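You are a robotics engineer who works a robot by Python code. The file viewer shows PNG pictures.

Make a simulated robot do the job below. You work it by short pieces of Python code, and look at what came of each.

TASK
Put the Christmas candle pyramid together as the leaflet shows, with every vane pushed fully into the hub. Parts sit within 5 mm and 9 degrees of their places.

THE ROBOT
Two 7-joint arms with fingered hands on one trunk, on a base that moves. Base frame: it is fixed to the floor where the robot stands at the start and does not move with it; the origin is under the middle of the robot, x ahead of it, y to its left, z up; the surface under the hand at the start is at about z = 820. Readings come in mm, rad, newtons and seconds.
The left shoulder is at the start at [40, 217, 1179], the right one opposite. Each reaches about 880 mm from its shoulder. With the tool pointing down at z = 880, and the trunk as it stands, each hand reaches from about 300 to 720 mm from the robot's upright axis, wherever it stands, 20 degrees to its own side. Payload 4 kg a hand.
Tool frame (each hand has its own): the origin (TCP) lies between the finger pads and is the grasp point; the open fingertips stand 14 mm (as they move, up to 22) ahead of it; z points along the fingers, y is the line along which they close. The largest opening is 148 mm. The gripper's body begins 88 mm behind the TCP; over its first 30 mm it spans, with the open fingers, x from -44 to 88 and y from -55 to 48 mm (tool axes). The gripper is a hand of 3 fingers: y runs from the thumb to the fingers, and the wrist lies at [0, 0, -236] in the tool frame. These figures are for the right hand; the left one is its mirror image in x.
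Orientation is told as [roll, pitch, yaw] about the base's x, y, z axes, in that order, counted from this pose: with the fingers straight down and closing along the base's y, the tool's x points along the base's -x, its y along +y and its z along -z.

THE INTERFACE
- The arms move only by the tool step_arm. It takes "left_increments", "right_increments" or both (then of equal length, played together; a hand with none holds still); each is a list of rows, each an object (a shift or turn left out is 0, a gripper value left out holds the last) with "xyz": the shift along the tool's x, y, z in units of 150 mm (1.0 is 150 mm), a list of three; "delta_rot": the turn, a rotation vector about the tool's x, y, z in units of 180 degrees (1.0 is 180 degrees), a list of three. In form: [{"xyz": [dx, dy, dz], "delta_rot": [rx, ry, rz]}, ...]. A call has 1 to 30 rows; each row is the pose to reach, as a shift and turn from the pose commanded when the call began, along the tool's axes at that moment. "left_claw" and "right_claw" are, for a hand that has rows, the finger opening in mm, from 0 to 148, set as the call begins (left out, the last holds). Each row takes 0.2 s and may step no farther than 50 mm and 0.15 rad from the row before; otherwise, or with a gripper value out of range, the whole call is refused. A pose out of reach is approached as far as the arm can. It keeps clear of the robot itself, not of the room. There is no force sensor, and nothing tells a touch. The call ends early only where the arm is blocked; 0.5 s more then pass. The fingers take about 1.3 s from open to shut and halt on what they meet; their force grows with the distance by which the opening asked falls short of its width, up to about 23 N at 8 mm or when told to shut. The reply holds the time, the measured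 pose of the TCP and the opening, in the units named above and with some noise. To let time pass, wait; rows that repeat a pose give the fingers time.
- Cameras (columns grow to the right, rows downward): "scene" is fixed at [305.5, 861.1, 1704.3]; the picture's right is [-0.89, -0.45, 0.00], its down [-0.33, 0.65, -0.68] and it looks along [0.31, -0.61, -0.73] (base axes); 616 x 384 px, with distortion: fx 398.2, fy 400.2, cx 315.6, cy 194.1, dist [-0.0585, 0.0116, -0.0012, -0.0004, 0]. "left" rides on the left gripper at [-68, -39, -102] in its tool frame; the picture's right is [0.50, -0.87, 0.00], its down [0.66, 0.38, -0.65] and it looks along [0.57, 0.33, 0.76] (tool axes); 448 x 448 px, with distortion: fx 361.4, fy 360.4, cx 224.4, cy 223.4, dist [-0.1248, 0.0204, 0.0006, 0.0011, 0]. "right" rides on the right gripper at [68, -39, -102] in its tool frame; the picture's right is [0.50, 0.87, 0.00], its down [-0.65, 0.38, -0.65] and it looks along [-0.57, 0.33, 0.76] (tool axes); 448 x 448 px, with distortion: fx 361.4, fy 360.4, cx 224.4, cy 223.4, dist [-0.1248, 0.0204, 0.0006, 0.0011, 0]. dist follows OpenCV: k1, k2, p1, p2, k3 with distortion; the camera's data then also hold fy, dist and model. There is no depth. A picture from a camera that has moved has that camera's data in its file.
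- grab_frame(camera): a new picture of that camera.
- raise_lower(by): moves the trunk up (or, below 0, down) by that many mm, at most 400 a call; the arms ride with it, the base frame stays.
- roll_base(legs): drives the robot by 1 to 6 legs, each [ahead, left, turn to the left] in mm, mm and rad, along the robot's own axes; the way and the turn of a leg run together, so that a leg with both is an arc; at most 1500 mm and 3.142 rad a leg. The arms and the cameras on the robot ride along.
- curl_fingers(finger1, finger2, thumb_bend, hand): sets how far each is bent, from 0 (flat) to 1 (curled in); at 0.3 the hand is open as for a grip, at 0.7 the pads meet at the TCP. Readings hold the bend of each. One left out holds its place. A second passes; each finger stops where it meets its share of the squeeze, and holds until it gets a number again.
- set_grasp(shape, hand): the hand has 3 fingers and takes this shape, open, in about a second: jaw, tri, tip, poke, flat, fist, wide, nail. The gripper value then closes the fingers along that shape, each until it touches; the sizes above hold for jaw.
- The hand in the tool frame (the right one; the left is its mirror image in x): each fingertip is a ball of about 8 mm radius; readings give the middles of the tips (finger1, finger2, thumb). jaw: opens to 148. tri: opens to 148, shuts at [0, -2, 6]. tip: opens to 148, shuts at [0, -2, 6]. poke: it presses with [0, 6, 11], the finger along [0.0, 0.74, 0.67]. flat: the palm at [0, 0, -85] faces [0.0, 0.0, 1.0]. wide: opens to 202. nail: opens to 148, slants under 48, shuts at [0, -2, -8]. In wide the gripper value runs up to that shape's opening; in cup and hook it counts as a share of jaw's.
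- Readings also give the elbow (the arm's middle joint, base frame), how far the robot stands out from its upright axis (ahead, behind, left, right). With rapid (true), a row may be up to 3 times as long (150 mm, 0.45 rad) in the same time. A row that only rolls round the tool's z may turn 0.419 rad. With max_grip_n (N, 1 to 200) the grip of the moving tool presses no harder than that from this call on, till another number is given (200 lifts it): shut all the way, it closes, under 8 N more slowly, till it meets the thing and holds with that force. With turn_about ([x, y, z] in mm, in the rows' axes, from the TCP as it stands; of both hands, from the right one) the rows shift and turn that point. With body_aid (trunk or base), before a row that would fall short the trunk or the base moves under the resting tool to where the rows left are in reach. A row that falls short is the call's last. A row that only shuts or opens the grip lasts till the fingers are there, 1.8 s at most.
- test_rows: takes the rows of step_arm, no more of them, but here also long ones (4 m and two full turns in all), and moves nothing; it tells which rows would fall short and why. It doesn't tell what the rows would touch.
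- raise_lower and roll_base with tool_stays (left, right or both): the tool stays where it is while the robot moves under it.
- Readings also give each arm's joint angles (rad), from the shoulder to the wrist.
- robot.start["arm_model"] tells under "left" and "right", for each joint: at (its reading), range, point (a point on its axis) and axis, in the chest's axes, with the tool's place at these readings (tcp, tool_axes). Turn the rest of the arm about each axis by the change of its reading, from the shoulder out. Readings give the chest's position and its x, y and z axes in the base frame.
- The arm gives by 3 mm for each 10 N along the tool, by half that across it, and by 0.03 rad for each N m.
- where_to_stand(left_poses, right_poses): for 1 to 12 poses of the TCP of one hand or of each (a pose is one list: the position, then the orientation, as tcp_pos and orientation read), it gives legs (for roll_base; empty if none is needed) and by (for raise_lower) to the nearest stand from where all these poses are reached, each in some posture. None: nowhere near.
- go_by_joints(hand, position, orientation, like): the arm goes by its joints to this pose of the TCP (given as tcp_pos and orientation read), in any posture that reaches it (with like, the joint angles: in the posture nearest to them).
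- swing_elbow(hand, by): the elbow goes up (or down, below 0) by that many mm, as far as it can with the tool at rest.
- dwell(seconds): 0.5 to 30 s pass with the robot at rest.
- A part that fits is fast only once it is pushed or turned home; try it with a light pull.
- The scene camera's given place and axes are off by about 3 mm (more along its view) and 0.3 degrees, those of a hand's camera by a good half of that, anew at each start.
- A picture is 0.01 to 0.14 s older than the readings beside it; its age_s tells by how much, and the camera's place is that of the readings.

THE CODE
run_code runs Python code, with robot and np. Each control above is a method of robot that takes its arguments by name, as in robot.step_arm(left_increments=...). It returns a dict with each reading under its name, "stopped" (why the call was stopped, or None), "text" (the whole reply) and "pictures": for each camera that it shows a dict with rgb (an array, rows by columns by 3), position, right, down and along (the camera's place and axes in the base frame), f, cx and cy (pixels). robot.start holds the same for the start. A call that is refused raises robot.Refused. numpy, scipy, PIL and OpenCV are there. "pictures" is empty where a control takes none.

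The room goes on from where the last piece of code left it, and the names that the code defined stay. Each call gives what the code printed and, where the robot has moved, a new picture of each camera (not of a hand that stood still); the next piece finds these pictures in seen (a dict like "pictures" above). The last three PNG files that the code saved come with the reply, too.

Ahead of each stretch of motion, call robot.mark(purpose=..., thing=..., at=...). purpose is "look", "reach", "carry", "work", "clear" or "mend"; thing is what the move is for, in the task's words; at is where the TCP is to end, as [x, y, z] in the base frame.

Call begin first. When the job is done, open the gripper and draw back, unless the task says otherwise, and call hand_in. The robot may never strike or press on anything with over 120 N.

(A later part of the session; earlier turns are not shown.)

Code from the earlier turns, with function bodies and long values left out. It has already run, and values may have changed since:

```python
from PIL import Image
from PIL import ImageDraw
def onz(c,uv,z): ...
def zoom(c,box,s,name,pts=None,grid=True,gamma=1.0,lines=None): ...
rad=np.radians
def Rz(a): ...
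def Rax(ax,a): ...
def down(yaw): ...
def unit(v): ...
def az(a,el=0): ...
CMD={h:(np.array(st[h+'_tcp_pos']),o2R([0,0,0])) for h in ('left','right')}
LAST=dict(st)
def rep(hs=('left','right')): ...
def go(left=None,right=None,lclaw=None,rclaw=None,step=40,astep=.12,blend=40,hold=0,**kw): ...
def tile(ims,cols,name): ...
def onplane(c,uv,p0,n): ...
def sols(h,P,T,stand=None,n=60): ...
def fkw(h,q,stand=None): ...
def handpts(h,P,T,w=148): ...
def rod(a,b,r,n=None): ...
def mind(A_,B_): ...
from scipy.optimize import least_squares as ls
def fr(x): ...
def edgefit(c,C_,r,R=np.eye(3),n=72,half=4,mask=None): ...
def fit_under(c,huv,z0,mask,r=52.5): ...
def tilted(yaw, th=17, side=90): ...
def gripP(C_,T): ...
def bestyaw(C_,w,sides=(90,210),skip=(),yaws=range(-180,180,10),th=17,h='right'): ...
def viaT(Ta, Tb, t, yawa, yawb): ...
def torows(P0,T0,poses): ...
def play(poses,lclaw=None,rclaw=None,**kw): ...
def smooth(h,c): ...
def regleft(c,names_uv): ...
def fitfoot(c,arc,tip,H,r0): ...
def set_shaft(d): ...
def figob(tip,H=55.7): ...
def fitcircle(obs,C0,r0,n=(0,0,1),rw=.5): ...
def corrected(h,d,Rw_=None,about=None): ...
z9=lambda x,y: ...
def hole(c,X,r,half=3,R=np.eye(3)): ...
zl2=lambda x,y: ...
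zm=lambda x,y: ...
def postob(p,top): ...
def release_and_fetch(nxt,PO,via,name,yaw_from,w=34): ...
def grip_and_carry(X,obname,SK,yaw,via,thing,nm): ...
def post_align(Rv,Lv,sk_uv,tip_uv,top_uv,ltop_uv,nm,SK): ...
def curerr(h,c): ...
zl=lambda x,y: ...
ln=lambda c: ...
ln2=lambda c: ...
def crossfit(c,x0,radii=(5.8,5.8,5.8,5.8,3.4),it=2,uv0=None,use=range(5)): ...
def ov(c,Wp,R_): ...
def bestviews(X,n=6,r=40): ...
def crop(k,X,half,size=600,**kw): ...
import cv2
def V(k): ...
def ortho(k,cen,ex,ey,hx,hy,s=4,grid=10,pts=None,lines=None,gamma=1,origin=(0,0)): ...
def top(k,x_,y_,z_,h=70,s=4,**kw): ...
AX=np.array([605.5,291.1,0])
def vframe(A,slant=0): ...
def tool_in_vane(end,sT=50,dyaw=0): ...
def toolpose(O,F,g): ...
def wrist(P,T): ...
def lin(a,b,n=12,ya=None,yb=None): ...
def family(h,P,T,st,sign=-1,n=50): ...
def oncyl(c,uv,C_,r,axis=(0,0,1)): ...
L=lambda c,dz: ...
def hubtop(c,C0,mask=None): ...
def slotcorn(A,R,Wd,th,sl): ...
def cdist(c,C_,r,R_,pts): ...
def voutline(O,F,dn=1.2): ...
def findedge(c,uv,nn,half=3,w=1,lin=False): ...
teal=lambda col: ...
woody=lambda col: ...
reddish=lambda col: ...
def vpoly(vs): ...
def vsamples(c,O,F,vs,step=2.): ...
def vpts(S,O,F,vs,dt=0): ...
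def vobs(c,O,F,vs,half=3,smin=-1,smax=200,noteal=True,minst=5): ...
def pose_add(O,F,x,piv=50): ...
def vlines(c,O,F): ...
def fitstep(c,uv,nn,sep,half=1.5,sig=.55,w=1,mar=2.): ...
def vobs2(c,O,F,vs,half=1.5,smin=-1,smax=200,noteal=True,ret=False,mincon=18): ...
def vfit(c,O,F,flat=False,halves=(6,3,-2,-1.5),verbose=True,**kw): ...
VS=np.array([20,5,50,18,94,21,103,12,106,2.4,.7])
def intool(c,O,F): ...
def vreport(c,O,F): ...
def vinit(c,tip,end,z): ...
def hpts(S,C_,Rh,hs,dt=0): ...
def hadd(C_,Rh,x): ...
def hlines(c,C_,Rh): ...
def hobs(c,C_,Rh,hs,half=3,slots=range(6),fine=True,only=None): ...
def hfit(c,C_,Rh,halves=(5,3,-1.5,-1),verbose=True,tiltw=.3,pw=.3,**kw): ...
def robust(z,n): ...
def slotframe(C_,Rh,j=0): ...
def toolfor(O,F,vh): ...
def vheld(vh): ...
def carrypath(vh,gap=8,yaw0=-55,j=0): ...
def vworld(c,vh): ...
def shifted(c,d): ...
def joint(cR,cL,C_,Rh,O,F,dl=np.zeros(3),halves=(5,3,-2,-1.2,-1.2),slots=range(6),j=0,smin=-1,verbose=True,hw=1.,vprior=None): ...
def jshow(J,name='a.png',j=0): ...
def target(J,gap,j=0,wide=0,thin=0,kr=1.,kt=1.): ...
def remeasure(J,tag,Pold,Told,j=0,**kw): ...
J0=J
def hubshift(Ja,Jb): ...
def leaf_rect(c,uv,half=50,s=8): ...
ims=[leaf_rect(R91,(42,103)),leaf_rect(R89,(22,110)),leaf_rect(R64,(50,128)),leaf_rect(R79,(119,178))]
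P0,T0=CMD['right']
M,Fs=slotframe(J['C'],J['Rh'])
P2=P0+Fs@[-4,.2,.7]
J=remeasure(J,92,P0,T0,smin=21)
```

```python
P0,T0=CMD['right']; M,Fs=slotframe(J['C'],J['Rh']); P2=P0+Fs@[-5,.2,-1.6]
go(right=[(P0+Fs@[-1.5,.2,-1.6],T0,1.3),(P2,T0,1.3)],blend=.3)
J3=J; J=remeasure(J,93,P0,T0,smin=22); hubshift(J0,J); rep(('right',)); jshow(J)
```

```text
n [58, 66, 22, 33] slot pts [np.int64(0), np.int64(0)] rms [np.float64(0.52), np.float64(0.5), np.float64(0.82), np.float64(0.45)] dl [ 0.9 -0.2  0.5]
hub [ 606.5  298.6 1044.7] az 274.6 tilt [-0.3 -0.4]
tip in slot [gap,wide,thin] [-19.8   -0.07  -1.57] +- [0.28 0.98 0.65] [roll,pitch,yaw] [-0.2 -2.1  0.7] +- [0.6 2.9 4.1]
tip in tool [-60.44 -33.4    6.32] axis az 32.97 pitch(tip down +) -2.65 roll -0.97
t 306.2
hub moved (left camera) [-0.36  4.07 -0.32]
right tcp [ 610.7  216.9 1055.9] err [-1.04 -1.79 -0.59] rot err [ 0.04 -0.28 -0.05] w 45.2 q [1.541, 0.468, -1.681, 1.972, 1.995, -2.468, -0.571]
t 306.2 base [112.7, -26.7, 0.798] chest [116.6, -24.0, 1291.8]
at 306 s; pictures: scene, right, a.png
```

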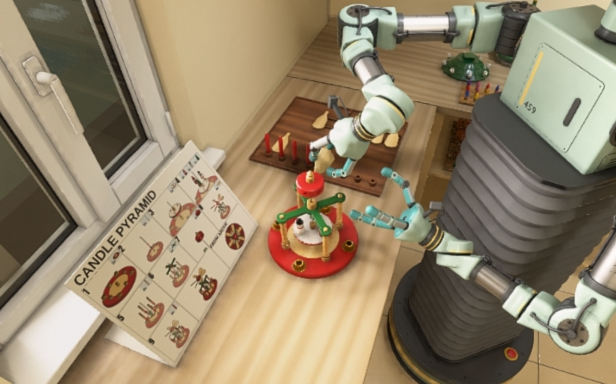

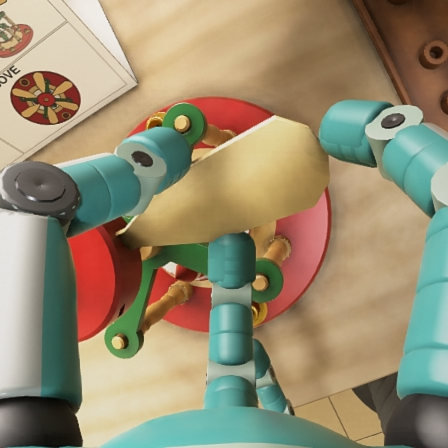

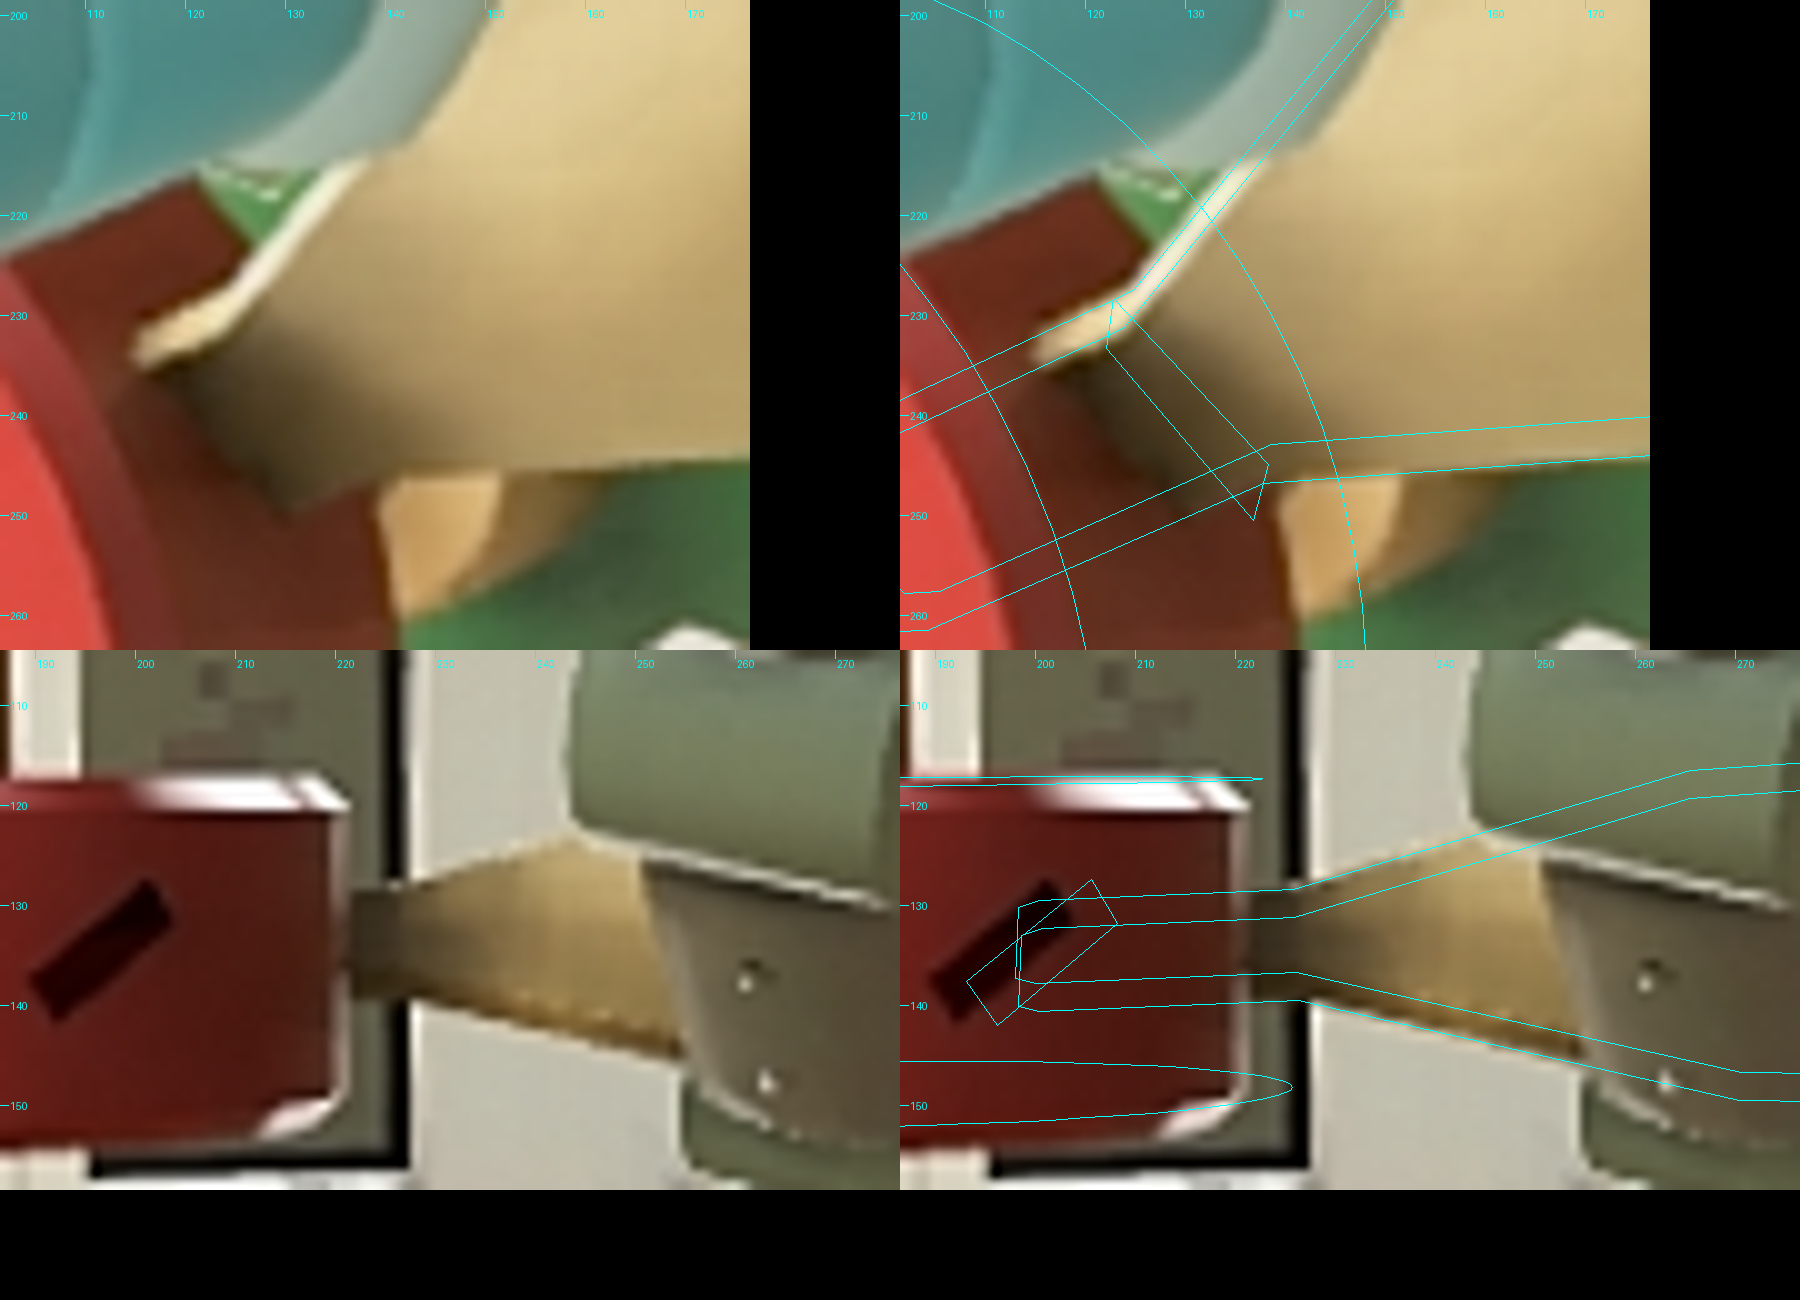

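```python
J=joint(R93,L93,J['C']+[0,3.2,-.2],J['Rh'],J['O'],J['F'],J['dl'],smin=21); hubshift(J0,J)
a=L90['rgb'].astype(float).mean(2); b=L93['rgb'].astype(float).mean(2)
im=np.dstack([b,a,a]).astype(np.uint8)
tile([zoom(L93,(40,60,340,448),3,None),zoom(im,(40,60,340,448),3,None)],2,'a.png')
```

```text
n [60, 64, 53, 70] slot pts [np.int64(3), np.int64(36)] rms [np.float64(0.53), np.float64(0.42), np.float64(0.44), np.float64(0.37)] dl [ 1.1 -0.3  0.3]
hub [ 606.6  301.9 1044.9] az 275.2 tilt [ 0.  -0.5]
tip in slot [gap,wide,thin] [-16.54  -0.41  -1.11] +- [0.17 0.19 0.17] [roll,pitch,yaw] [ 0.2 -2.5  0.2] +- [0.4 0.2 0.3]
tip in tool [-60.34 -33.55   6.1 ] axis az 33.02 pitch(tip down +) -2.68 roll -0.83
hub moved (left camera) [ 0.01  7.27 -0.4 ]
at 306 s; pictures: a.png
```

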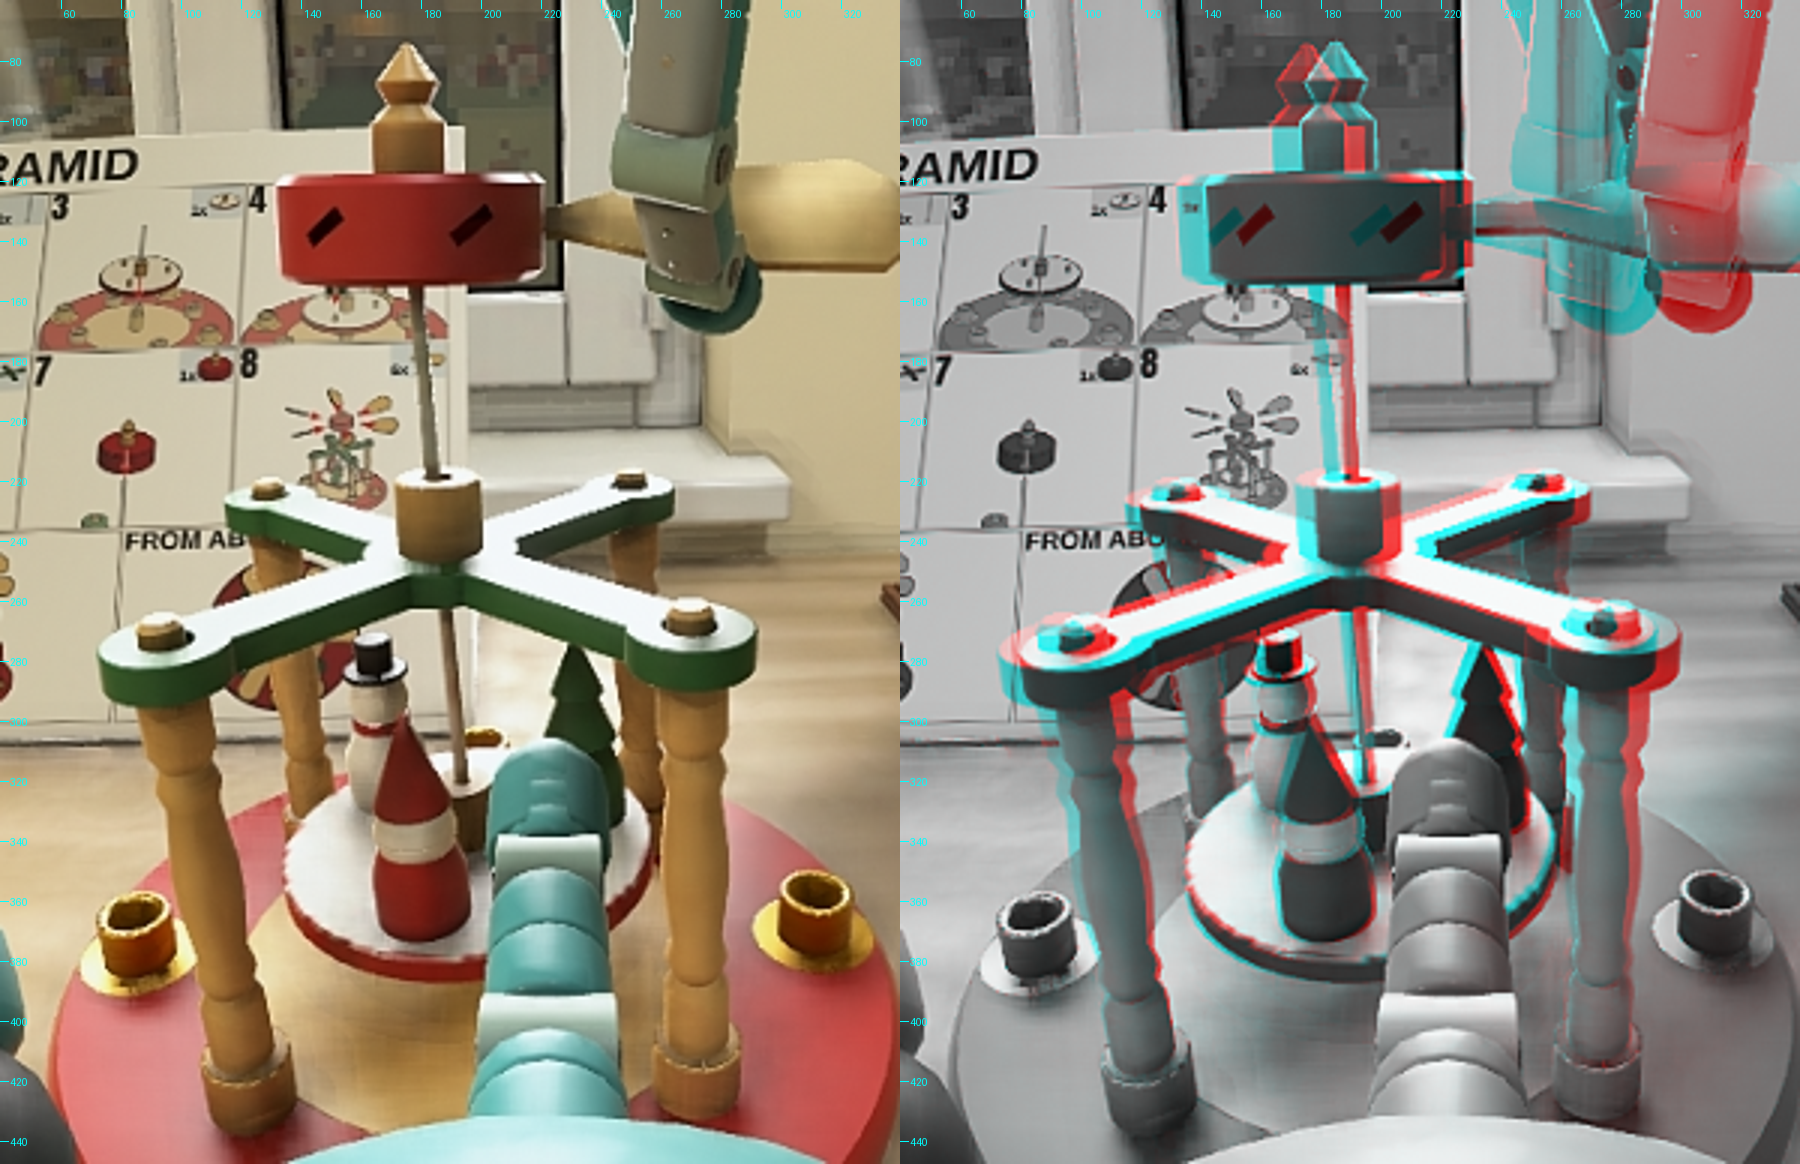

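```python
P0,T0=CMD['right']; M,Fs=slotframe(J['C'],J['Rh']); P2=P0+Fs@[0,.2,-2.2]
go(right=[(P2,T0,.8)])
J4=J; J=remeasure(J,94,P0,T0,smin=21); hubshift(J0,J); rep(('right',)); jshow(J)
```

```text
n [60, 62, 53, 70] slot pts [np.int64(3), np.int64(36)] rms [np.float64(0.63), np.float64(0.41), np.float64(0.48), np.float64(0.36)] dl [1.1 0.3 0.7]
hub [ 606.1  302.  1044.5] az 275.9 tilt [ 0.1 -0.5]
tip in slot [gap,wide,thin] [-16.66  -0.42  -1.16] +- [0.17 0.19 0.18] [roll,pitch,yaw] [ 0.2 -2.2  0.4] +- [0.4 0.2 0.3]
tip in tool [-60.42 -32.84   4.99] axis az 32.35 pitch(tip down +) -3.5 roll -0.79
t 307.3
hub moved (left camera) [-0.45  7.93 -0.47]
right tcp [ 611.3  217.9 1055.1] err [-1.86 -0.93  0.3 ] rot err [ 0.04 -0.28 -0.05] w 45.1 q [1.538, 0.468, -1.677, 1.967, 1.99, -2.468, -0.578]
t 307.3 base [112.7, -26.7, 0.798] chest [116.6, -24.1, 1291.8]
at 307 s; pictures: scene, a.png
```

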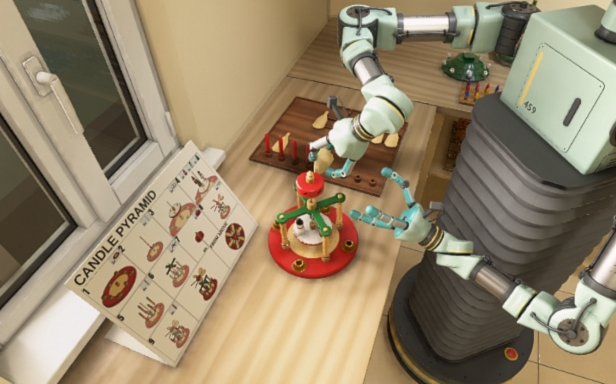

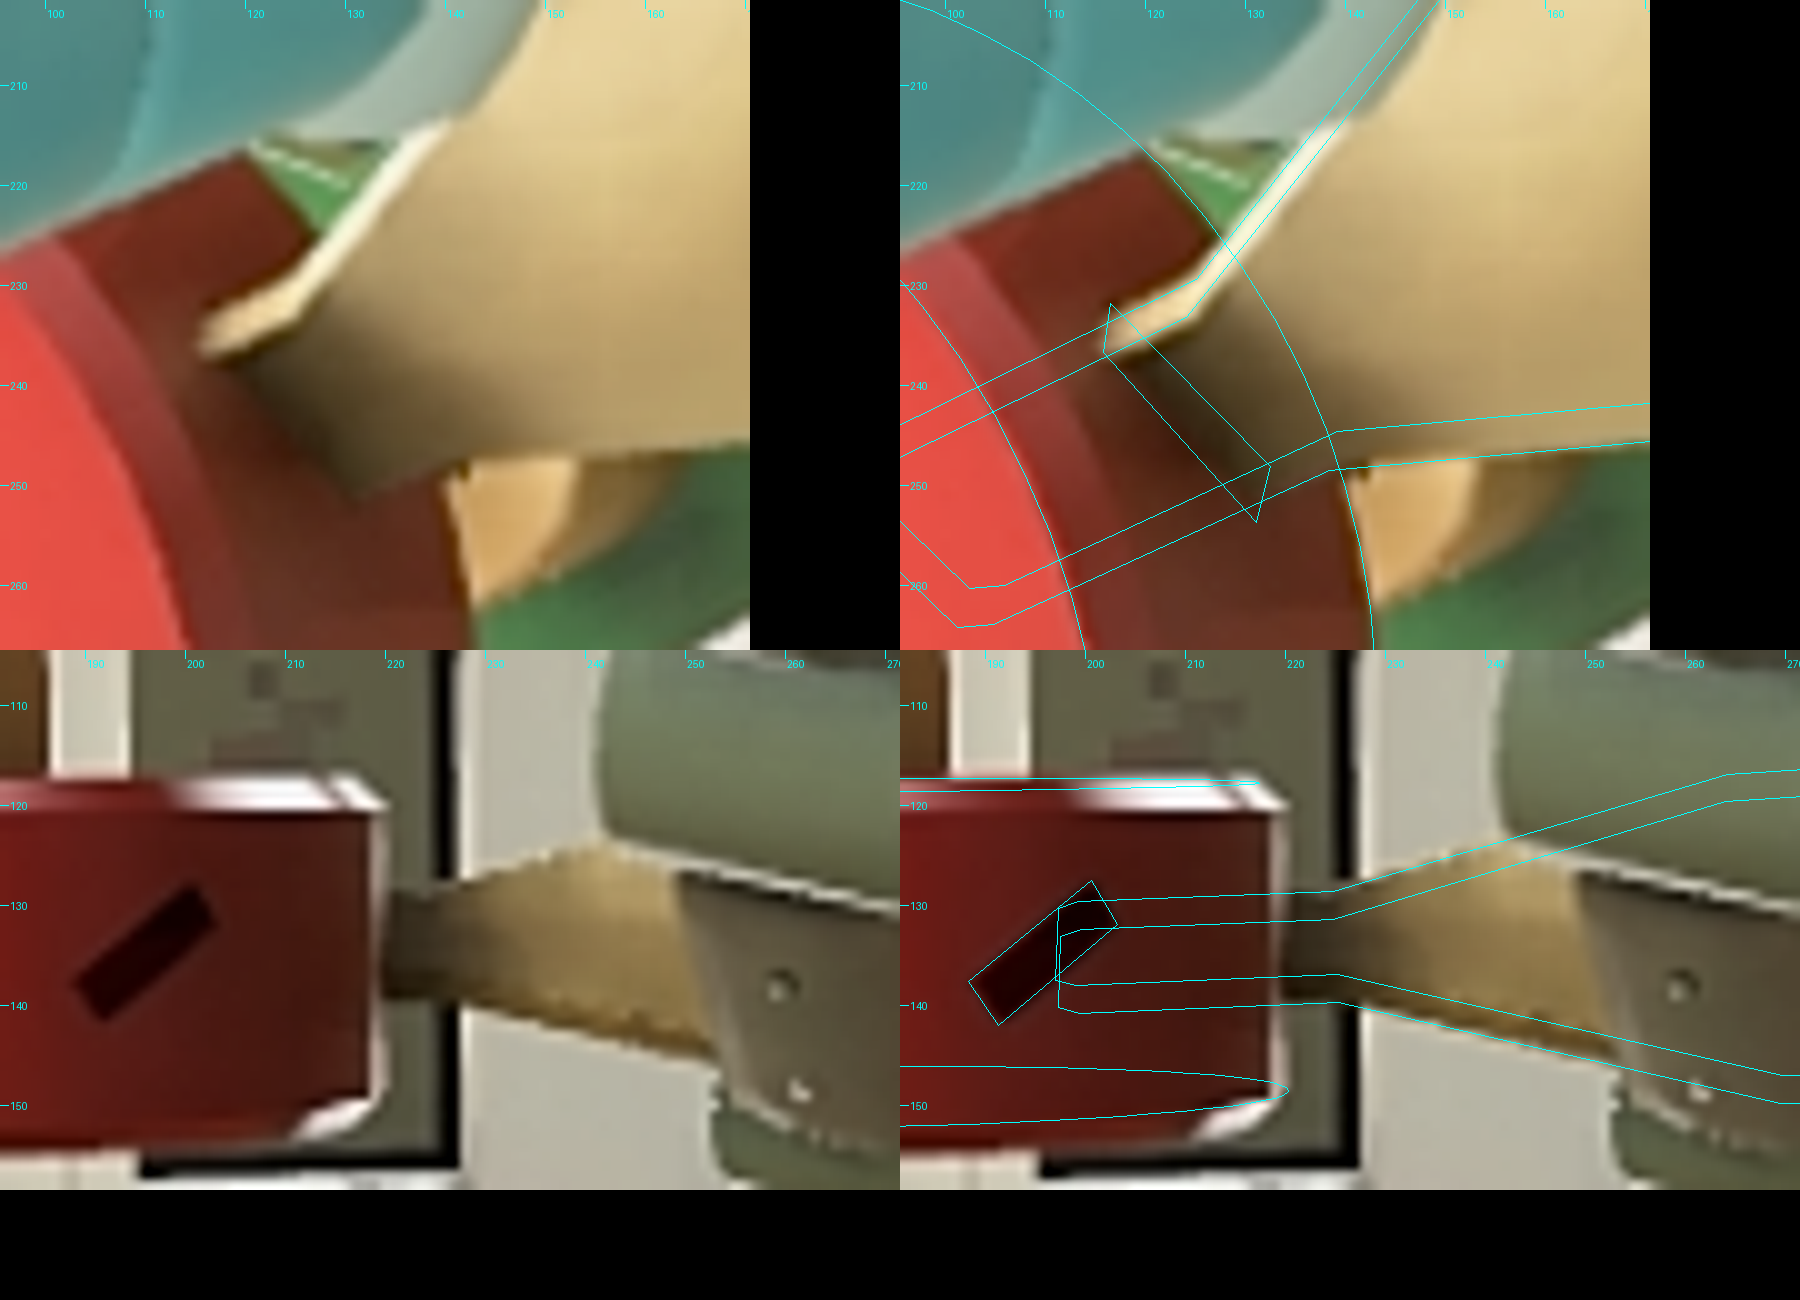

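```python
eb=[(c,edgefit(c,[605.5,291.1,839],118,n=120,half=6,mask=m)) for c,m in ((R69,lambda p:p[1]<115 or p[0]>215 and p[0]<280),(R68,lambda p:p[1]<110),(R79,lambda p:p[1]<90))]
for c,e in eb:
    X=np.array([onz(c,p,839) for p in e]); s=ls(lambda x:np.linalg.norm(X[:,:2]-x[:2],axis=1)-x[2],[605,291,118],loss='soft_l1',f_scale=.3); print(s.x,len(e))
def leafnorm(c,uv):
    im=np.array(leaf_rect(c,uv,45,10)).astype(float); g=im.mean(2); m=(g<np.percentile(g[100:800,100:800],97)*.62).astype(np.uint8); m[:20]=0;m[:,:40]=0
    m=cv2.morphologyEx(m,cv2.MORPH_CLOSE,np.ones((15,15))); cs_,_=cv2.findContours(m,cv2.RETR_EXTERNAL,cv2.CHAIN_APPROX_NONE)
    cs_=[k for k in cs_ if cv2.pointPolygonTest(k,(450,450),False)>0][0]; (cx,cy),(a,b),th=cv2.fitEllipse(cs_)
    R2=Rz(th)[:2,:2]; A_=R2@np.diag([a/2,b/2])@R2.T/120/4   # px per output px, 120 = outer edge
    M=np.c_[A_,np.array([cx,cy])-A_@[520,520]]
    return cv2.warpAffine(im,M,(1041,1041),flags=cv2.WARP_INVERSE_MAP|cv2.INTER_CUBIC)
LN=[leafnorm(R91,(42,103)),leafnorm(R64,(50,128)),leafnorm(R93,(46,100)),leafnorm(R92,(44,101))]
A_=np.mean([a/a.mean()*110 for a in LN],0); im=Image.fromarray(np.clip(A_,0,255).astype(np.uint8)); d=ImageDraw.Draw(im)
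f=lambda p:(520+4*p[0],520-4*p[1])
for r_ in(32.2,): d.line([f(r_*az(a)) for a in range(0,361,5)],fill=(0,255,255))
for a in(45,135,225,315): d.line([f(78.1*az(a)+5*az(t)) for t in range(0,361,20)],fill=(0,255,255))
for a in(90,270): d.line([f(100*az(a)+7*az(t)) for t in range(0,361,20)],fill=(0,255,255))
Pn=vpoly(VS); Pn=np.r_[Pn,Pn[:1]]
for a,dp in((0,20),(120,20),(240,20),(60,16.6),(180,16.6),(300,16.6)):
    d.line([f(Rz(a)@[32.2-dp+p[0],p[1]*.82+.7*np.sign(p[1]),0]) for p in Pn],fill=(0,255,255) if dp==20 else (255,255,255))
im.resize((1560,1560),Image.BICUBIC).save('a.png')
```

```text
[604.95 290.41 118.04] 47
[605.69 291.66 118.29] 35
[604.27 288.46 119.11] 27
at 307 s; pictures: a.png
```

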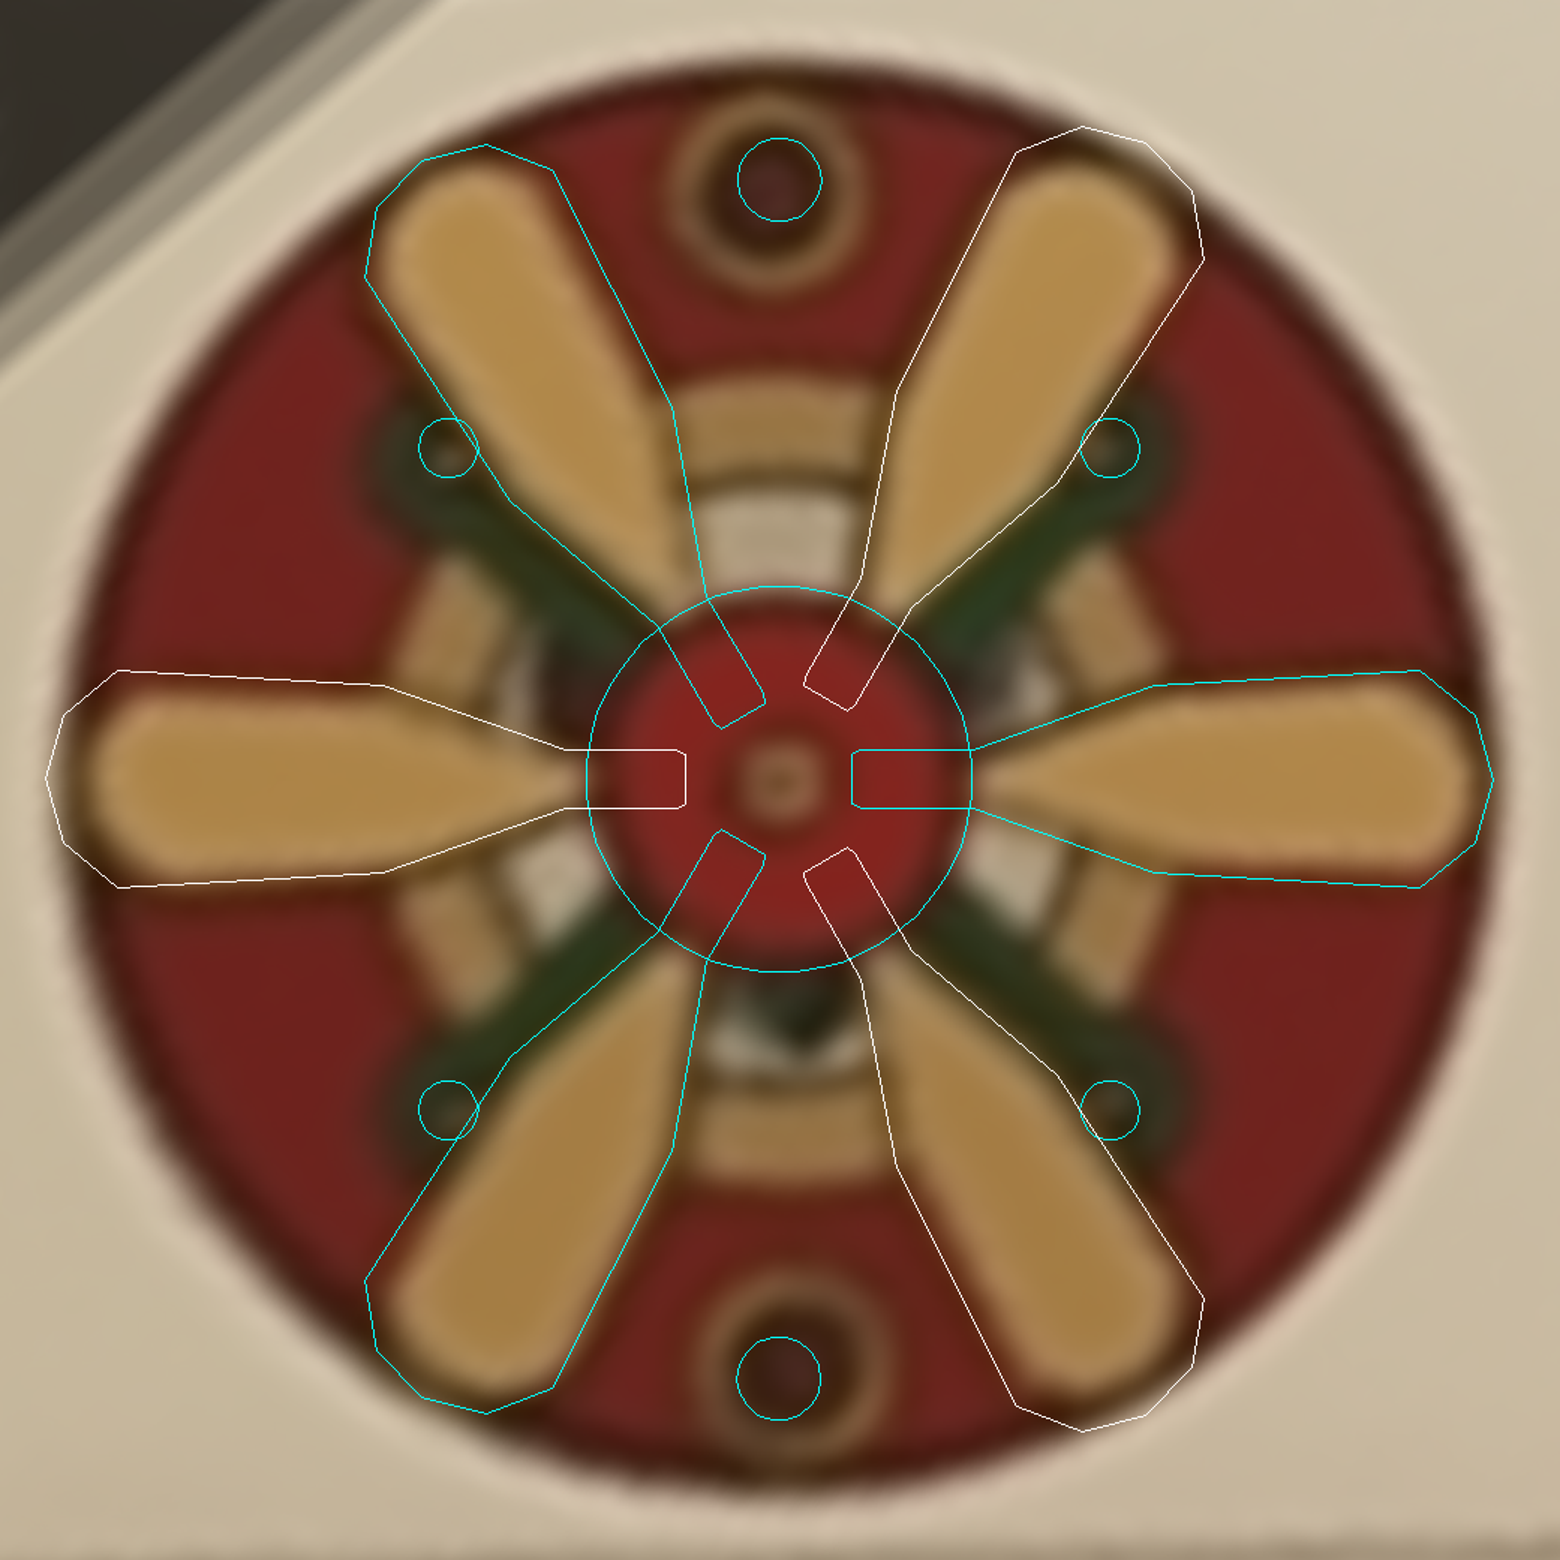

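```python
def armob(h,q,st=None):
    P,T,el,wr=fkw(h,q,st); return rod(el,wr,50,12)
def leftcage(yaw,tilt,tdir,zb=21.5,C_=None):
    C_=np.array([606.2,292.6,1045.]) if C_ is None else C_
    T=Rax(az(tdir+90),tilt)@down(yaw); r=20
    dz=min((T@[r*np.cos(rad(a)),r*np.sin(rad(a)),0])[2] for a in(30,150,270))
    return gripP(C_+[0,0,zb-dz],T),T
qR=np.array(LAST['right_joint angles']); PR,TR=CMD['right']; PR=PR+[0,-9,0]
RH=np.r_[handpts('right',PR+[0,4,0],TR,[71,44,36]),armob('right',qR)]
for yaw,tilt,tdir in[(60,12,140),(60,15,120),(60,8,140),(45,12,140),(75,12,140),(180,12,140)]:
    Pc,Tc=leftcage(yaw,tilt,tdir); H=handpts('left',Pc,Tc,24)
    S=sols('left',Pc,Tc,n=30); S=sorted([q for q in S if q[5]<0],key=lambda q:q[2])
    print(yaw,tilt,tdir,Pc,'gap to right',round(mind(H,RH),1),len(S))
    for q in S[::max(1,len(S)//2)]: print('    ',q,fkw('left',q)[2].round())
    # clearance while the right hand swings by 60
    print('    swing',[round(mind(H,handpts('right',AX+Rz(a)@(PR+[0,4,0]-AX),Rz(a)@TR,[71,44,36])),1) for a in range(0,61,15)])
print(LAST['left_joint angles'])
```

```text
60 12 140 [ 605.29  293.36 1074.75] gap to right 9.0 9
     [ 1.88 -0.23 -2.29  0.9   2.83 -1.24  2.97] [ 299.  321. 1381.]
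     [ 1.88 -0.23 -2.29  0.9   2.83 -1.24  2.97] [ 299.  321. 1381.]
     [ 1.19 -0.37 -0.44  0.9   1.48 -2.51 -2.74] [ 315.  282. 1195.]
    swing [np.float64(9.0), np.float64(-1.0), np.float64(-10.1), np.float64(-13.5), np.float64(-15.2)]
60 15 120 [ 605.46  293.88 1076.49] gap to right 12.4 8
     [ 1.79 -0.21 -2.15  0.77  2.83 -1.41  2.97] [ 300.  331. 1354.]
     [ 1.25 -0.37 -0.4   0.76  1.51 -2.46 -2.81] [ 318.  286. 1213.]
    swing [np.float64(12.4), np.float64(2.9), np.float64(-6.0), np.float64(-12.1), np.float64(-14.7)]
60 8 140 [ 605.59  293.11 1073.93] gap to right 8.5 4
     [ 1.64 -0.19 -1.68  0.8   2.29 -1.69 -2.97] [ 302.  336. 1314.]
     [ 1.25 -0.37 -0.55  0.8   1.51 -2.46 -2.74] [ 319.  282. 1213.]
    swing [np.float64(8.5), np.float64(-2.3), np.float64(-12.9), np.float64(-16.7), np.float64(-18.1)]
45 12 140 [ 605.29  293.36 1074.46] gap to right -3.2 1
     [ 1.78 -0.16 -2.02  0.9   2.55 -1.38  2.87] [ 293.  342. 1354.]
    swing [np.float64(-3.2), np.float64(-11.4), np.float64(-14.3), np.float64(-14.2), np.float64(-11.2)]
75 12 140 [ 605.29  293.36 1075.48] gap to right 6.7 4
     [ 1.76 -0.16 -1.96  0.89  2.51 -1.41 -2.86] [ 292.  345. 1349.]
     [ 1.29 -0.25 -0.8   0.89  1.72 -2.27 -2.49] [ 303.  319. 1217.]
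    swing [np.float64(6.7), np.float64(11.1), np.float64(1.0), np.float64(-9.1), np.float64(-15.1)]
180 12 140 [ 605.29  293.36 1074.75] gap to right 9.0 9
     [ 1.81 -0.18 -2.1   0.89  2.63 -1.33 -1.11] [ 295.  336. 1363.]
     [ 1.23 -0.31 -0.6   0.9   1.59 -2.41 -0.64] [ 309.  299. 1202.]
     [ 1.19 -0.37 -0.44  0.9   1.48 -2.51 -0.64] [ 315.  282. 1195.]
    swing [np.float64(9.0), np.float64(-1.0), np.float64(-10.1), np.float64(-13.5), np.float64(-15.2)]
[0.379, 0.41, -1.253, 1.759, -1.738, -0.803, -1.651]
at 307 s; pictures: none, as the robot has not moved
```

```python
P0,T0=CMD['right']; M,Fs=slotframe(J['C'],J['Rh']); P2=P0+Fs@[-3.5,0,0]
go(right=[(P2,T0,1)])
J5=J; Jg=dict(J); Jg['C']=J['C']+[0,2.2,0]; J=remeasure(Jg,95,P0,T0,smin=21); hubshift(J0,J); rep(('right',))
a=L90['rgb'].astype(float).mean(2); b=L95['rgb'].astype(float).mean(2); im=np.dstack([b,a,a]).astype(np.uint8)
tile([zoom(L95,(40,60,340,448),3,None,lines=hlines(shifted(L95,J['dl']),J['C'],J['Rh'])),zoom(im,(40,60,340,448),3,None)],2,'a.png')
```

```text
n [60, 63, 29, 69] slot pts [np.int64(0), np.int64(36)] rms [np.float64(0.56), np.float64(0.57), np.float64(1.07), np.float64(0.57)] dl [-0.4 -0.8 -1.1]
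hub [ 605.1  302.9 1045.6] az 273.6 tilt [ 0.9 -0.2]
tip in slot [gap,wide,thin] [-19.     0.28  -0.67] +- [0.2  0.23 0.23] [roll,pitch,yaw] [ 0.8 -0.3  2.7] +- [0.6 0.3 0.5]
tip in tool [-60.27 -31.55   4.99] axis az 31.71 pitch(tip down +) -3.78 roll -1.11
t 308.6
hub moved (left camera) [-2.94  8.04 -1.14]
right tcp [ 612.2  220.5 1055.7] err [-0.6  -1.81  0.87] rot err [ 0.04 -0.28 -0.05] w 45.3 q [1.538, 0.459, -1.676, 1.957, 1.99, -2.466, -0.581]
t 308.6 base [112.7, -26.7, 0.798] chest [116.5, -24.4, 1291.8]
at 309 s; pictures: scene, a.png
```

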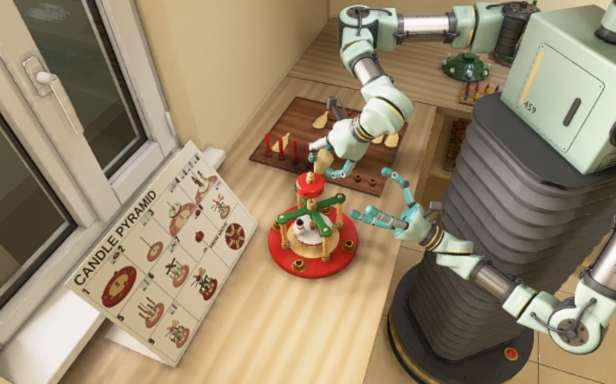

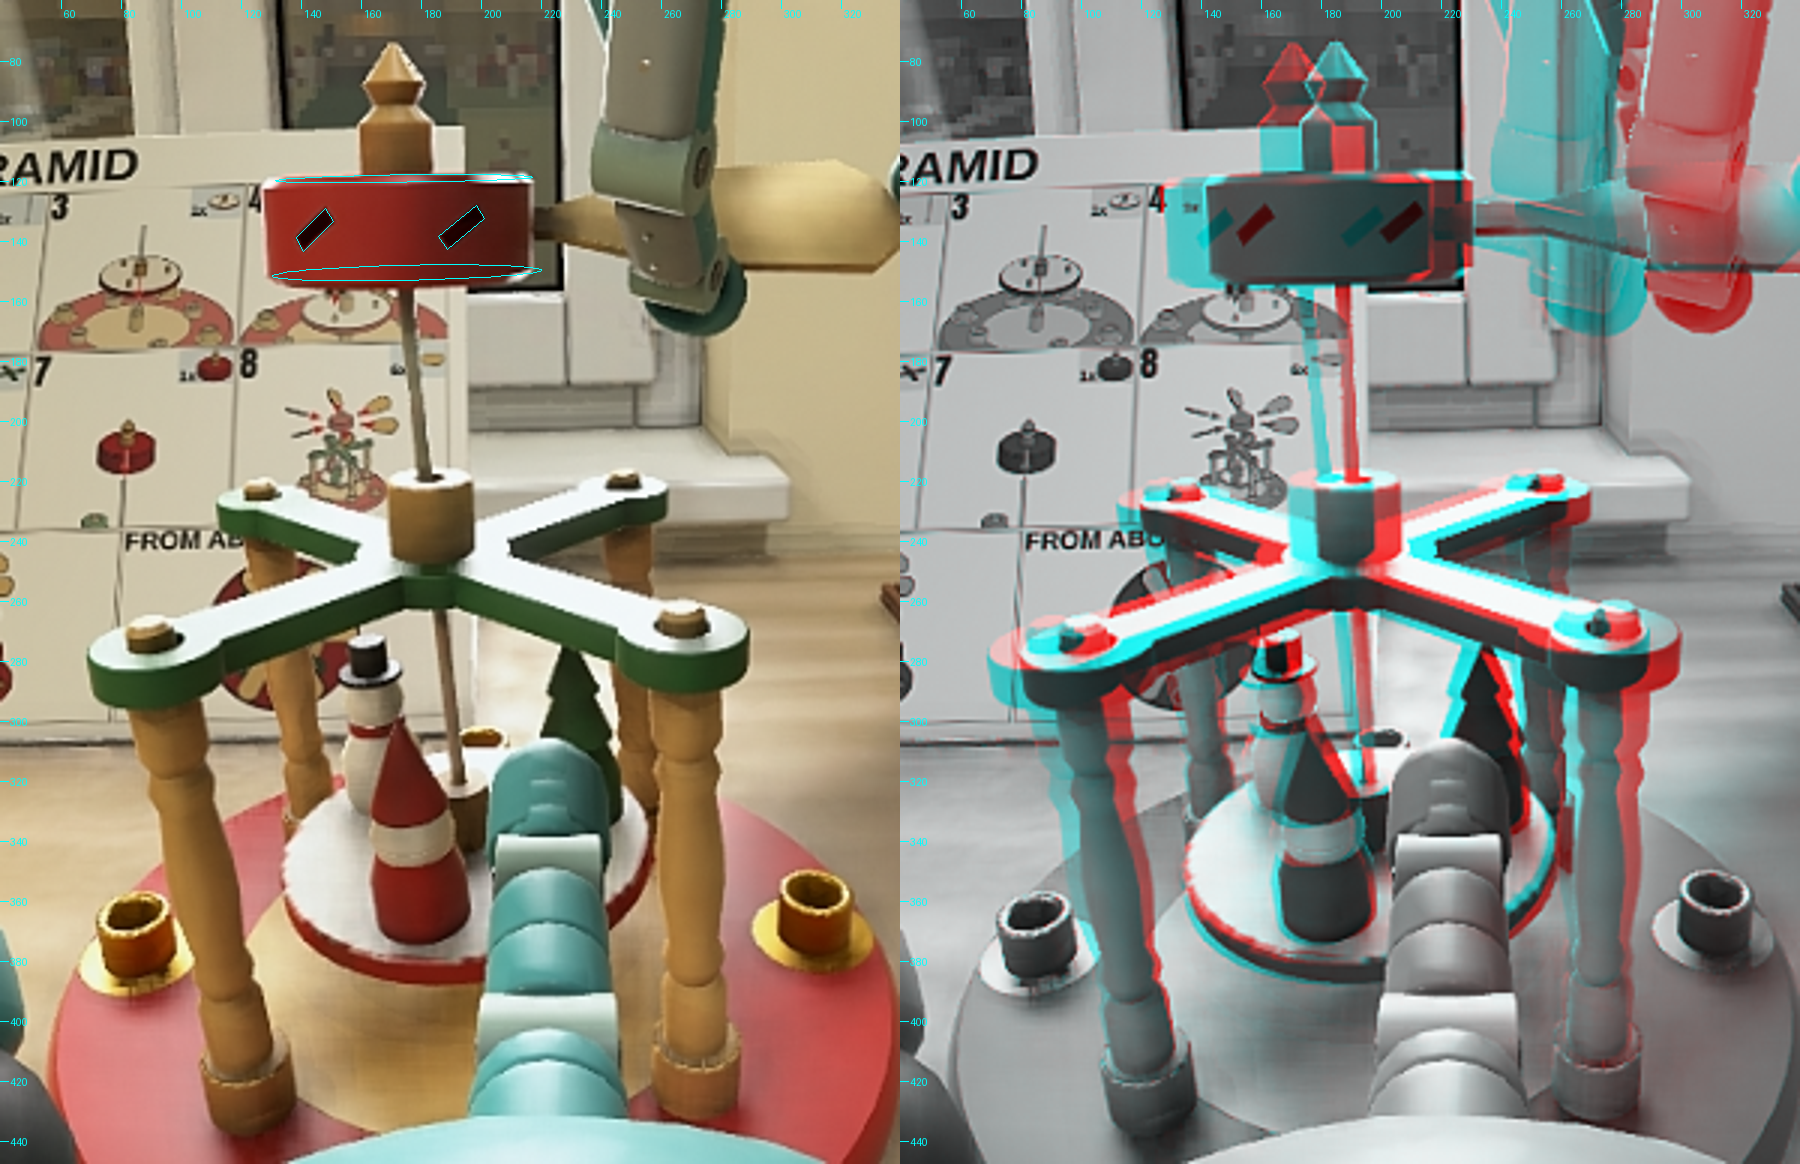

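```python
J=joint(R95,L95,J5['C']+[-1,3.4,0],J5['Rh'],J['O'],J['F'],np.array([.5,-.5,-.5]),smin=21); hubshift(J0,J); jshow(J)
```

```text
n [60, 63, 58, 71] slot pts [np.int64(2), np.int64(36)] rms [np.float64(0.52), np.float64(0.48), np.float64(0.44), np.float64(0.47)] dl [ 1.6 -1.3 -1.6]
hub [ 604.2  305.4 1046.4] az 277.1 tilt [ 0.1 -0.2]
tip in slot [gap,wide,thin] [-16.47  -0.24  -1.02] +- [0.17 0.18 0.18] [roll,pitch,yaw] [ 0.4 -2.4 -0.2] +- [0.4 0.2 0.3]
tip in tool [-60.19 -31.7    4.76] axis az 31.66 pitch(tip down +) -3.68 roll -0.69
hub moved (left camera) [-1.82  9.94 -0.78]
at 309 s; pictures: a.png
```

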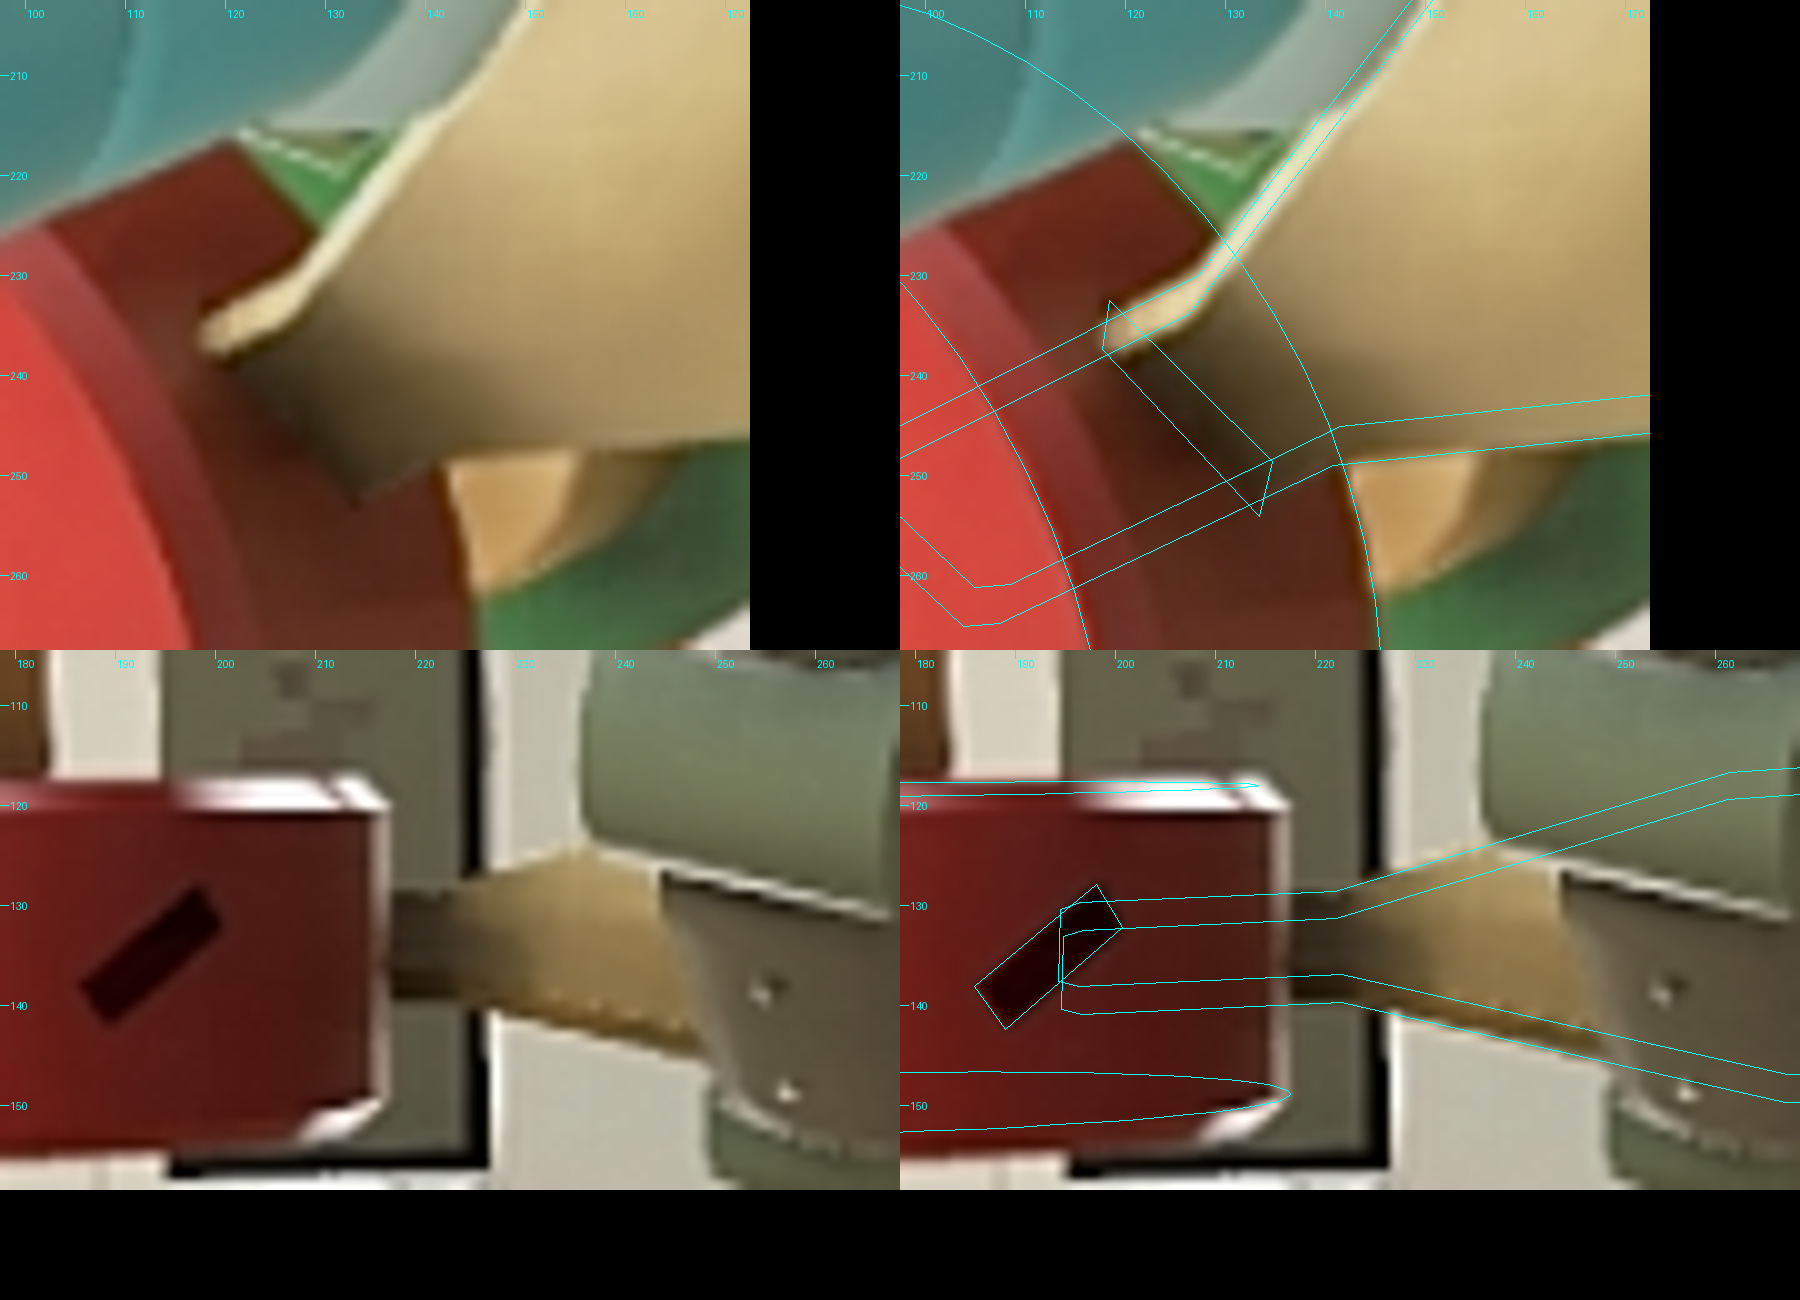

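```python
P0,T0=CMD['right']; P2=P0+np.array([1.0,-12.3,.3])
robot.mark(purpose='work',thing='vane',at=P2.tolist())
go(right=[(P2,T0,3)])
J6=J; Jg=dict(J); Jg['C']=J['C']+[1.5,-11.5,0]; J=remeasure(Jg,96,P0,T0,smin=21); hubshift(J0,J); rep(('right',))
a=L90['rgb'].astype(float).mean(2); b=L96['rgb'].astype(float).mean(2); im=np.dstack([b,a,a]).astype(np.uint8)
tile([zoom(L96,(40,60,340,448),3,None,lines=hlines(shifted(L96,J['dl']),J['C'],J['Rh'])),zoom(im,(40,60,340,448),3,None)],2,'a.png')
```

```text
n [60, 62, 50, 67] slot pts [np.int64(1), np.int64(36)] rms [np.float64(0.36), np.float64(0.46), np.float64(0.39), np.float64(0.58)] dl [0.3 0.1 0.1]
hub [ 608.6  293.1 1045.1] az 276.9 tilt [-0.  -1.5]
tip in slot [gap,wide,thin] [-17.09  -0.36  -1.17] +- [0.18 0.24 0.19] [roll,pitch,yaw] [ 0.4 -3.7  0.1] +- [0.5 0.3 0.5]
tip in tool [-60.46 -32.49   5.31] axis az 32.24 pitch(tip down +) -3.29 roll -0.51
t 310.3
hub moved (left camera) [ 1.3  -1.23 -0.2 ]
right tcp [ 613.1  209.2 1055.5] err [-0.7  -0.81  0.37] rot err [ 0.04 -0.28 -0.05] w 45.3 q [1.545, 0.489, -1.686, 1.995, 1.99, -2.463, -0.571]
t 310.3 base [112.7, -26.7, 0.798] chest [116.7, -24.0, 1291.8]
at 310 s; pictures: scene, right, a.png
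```

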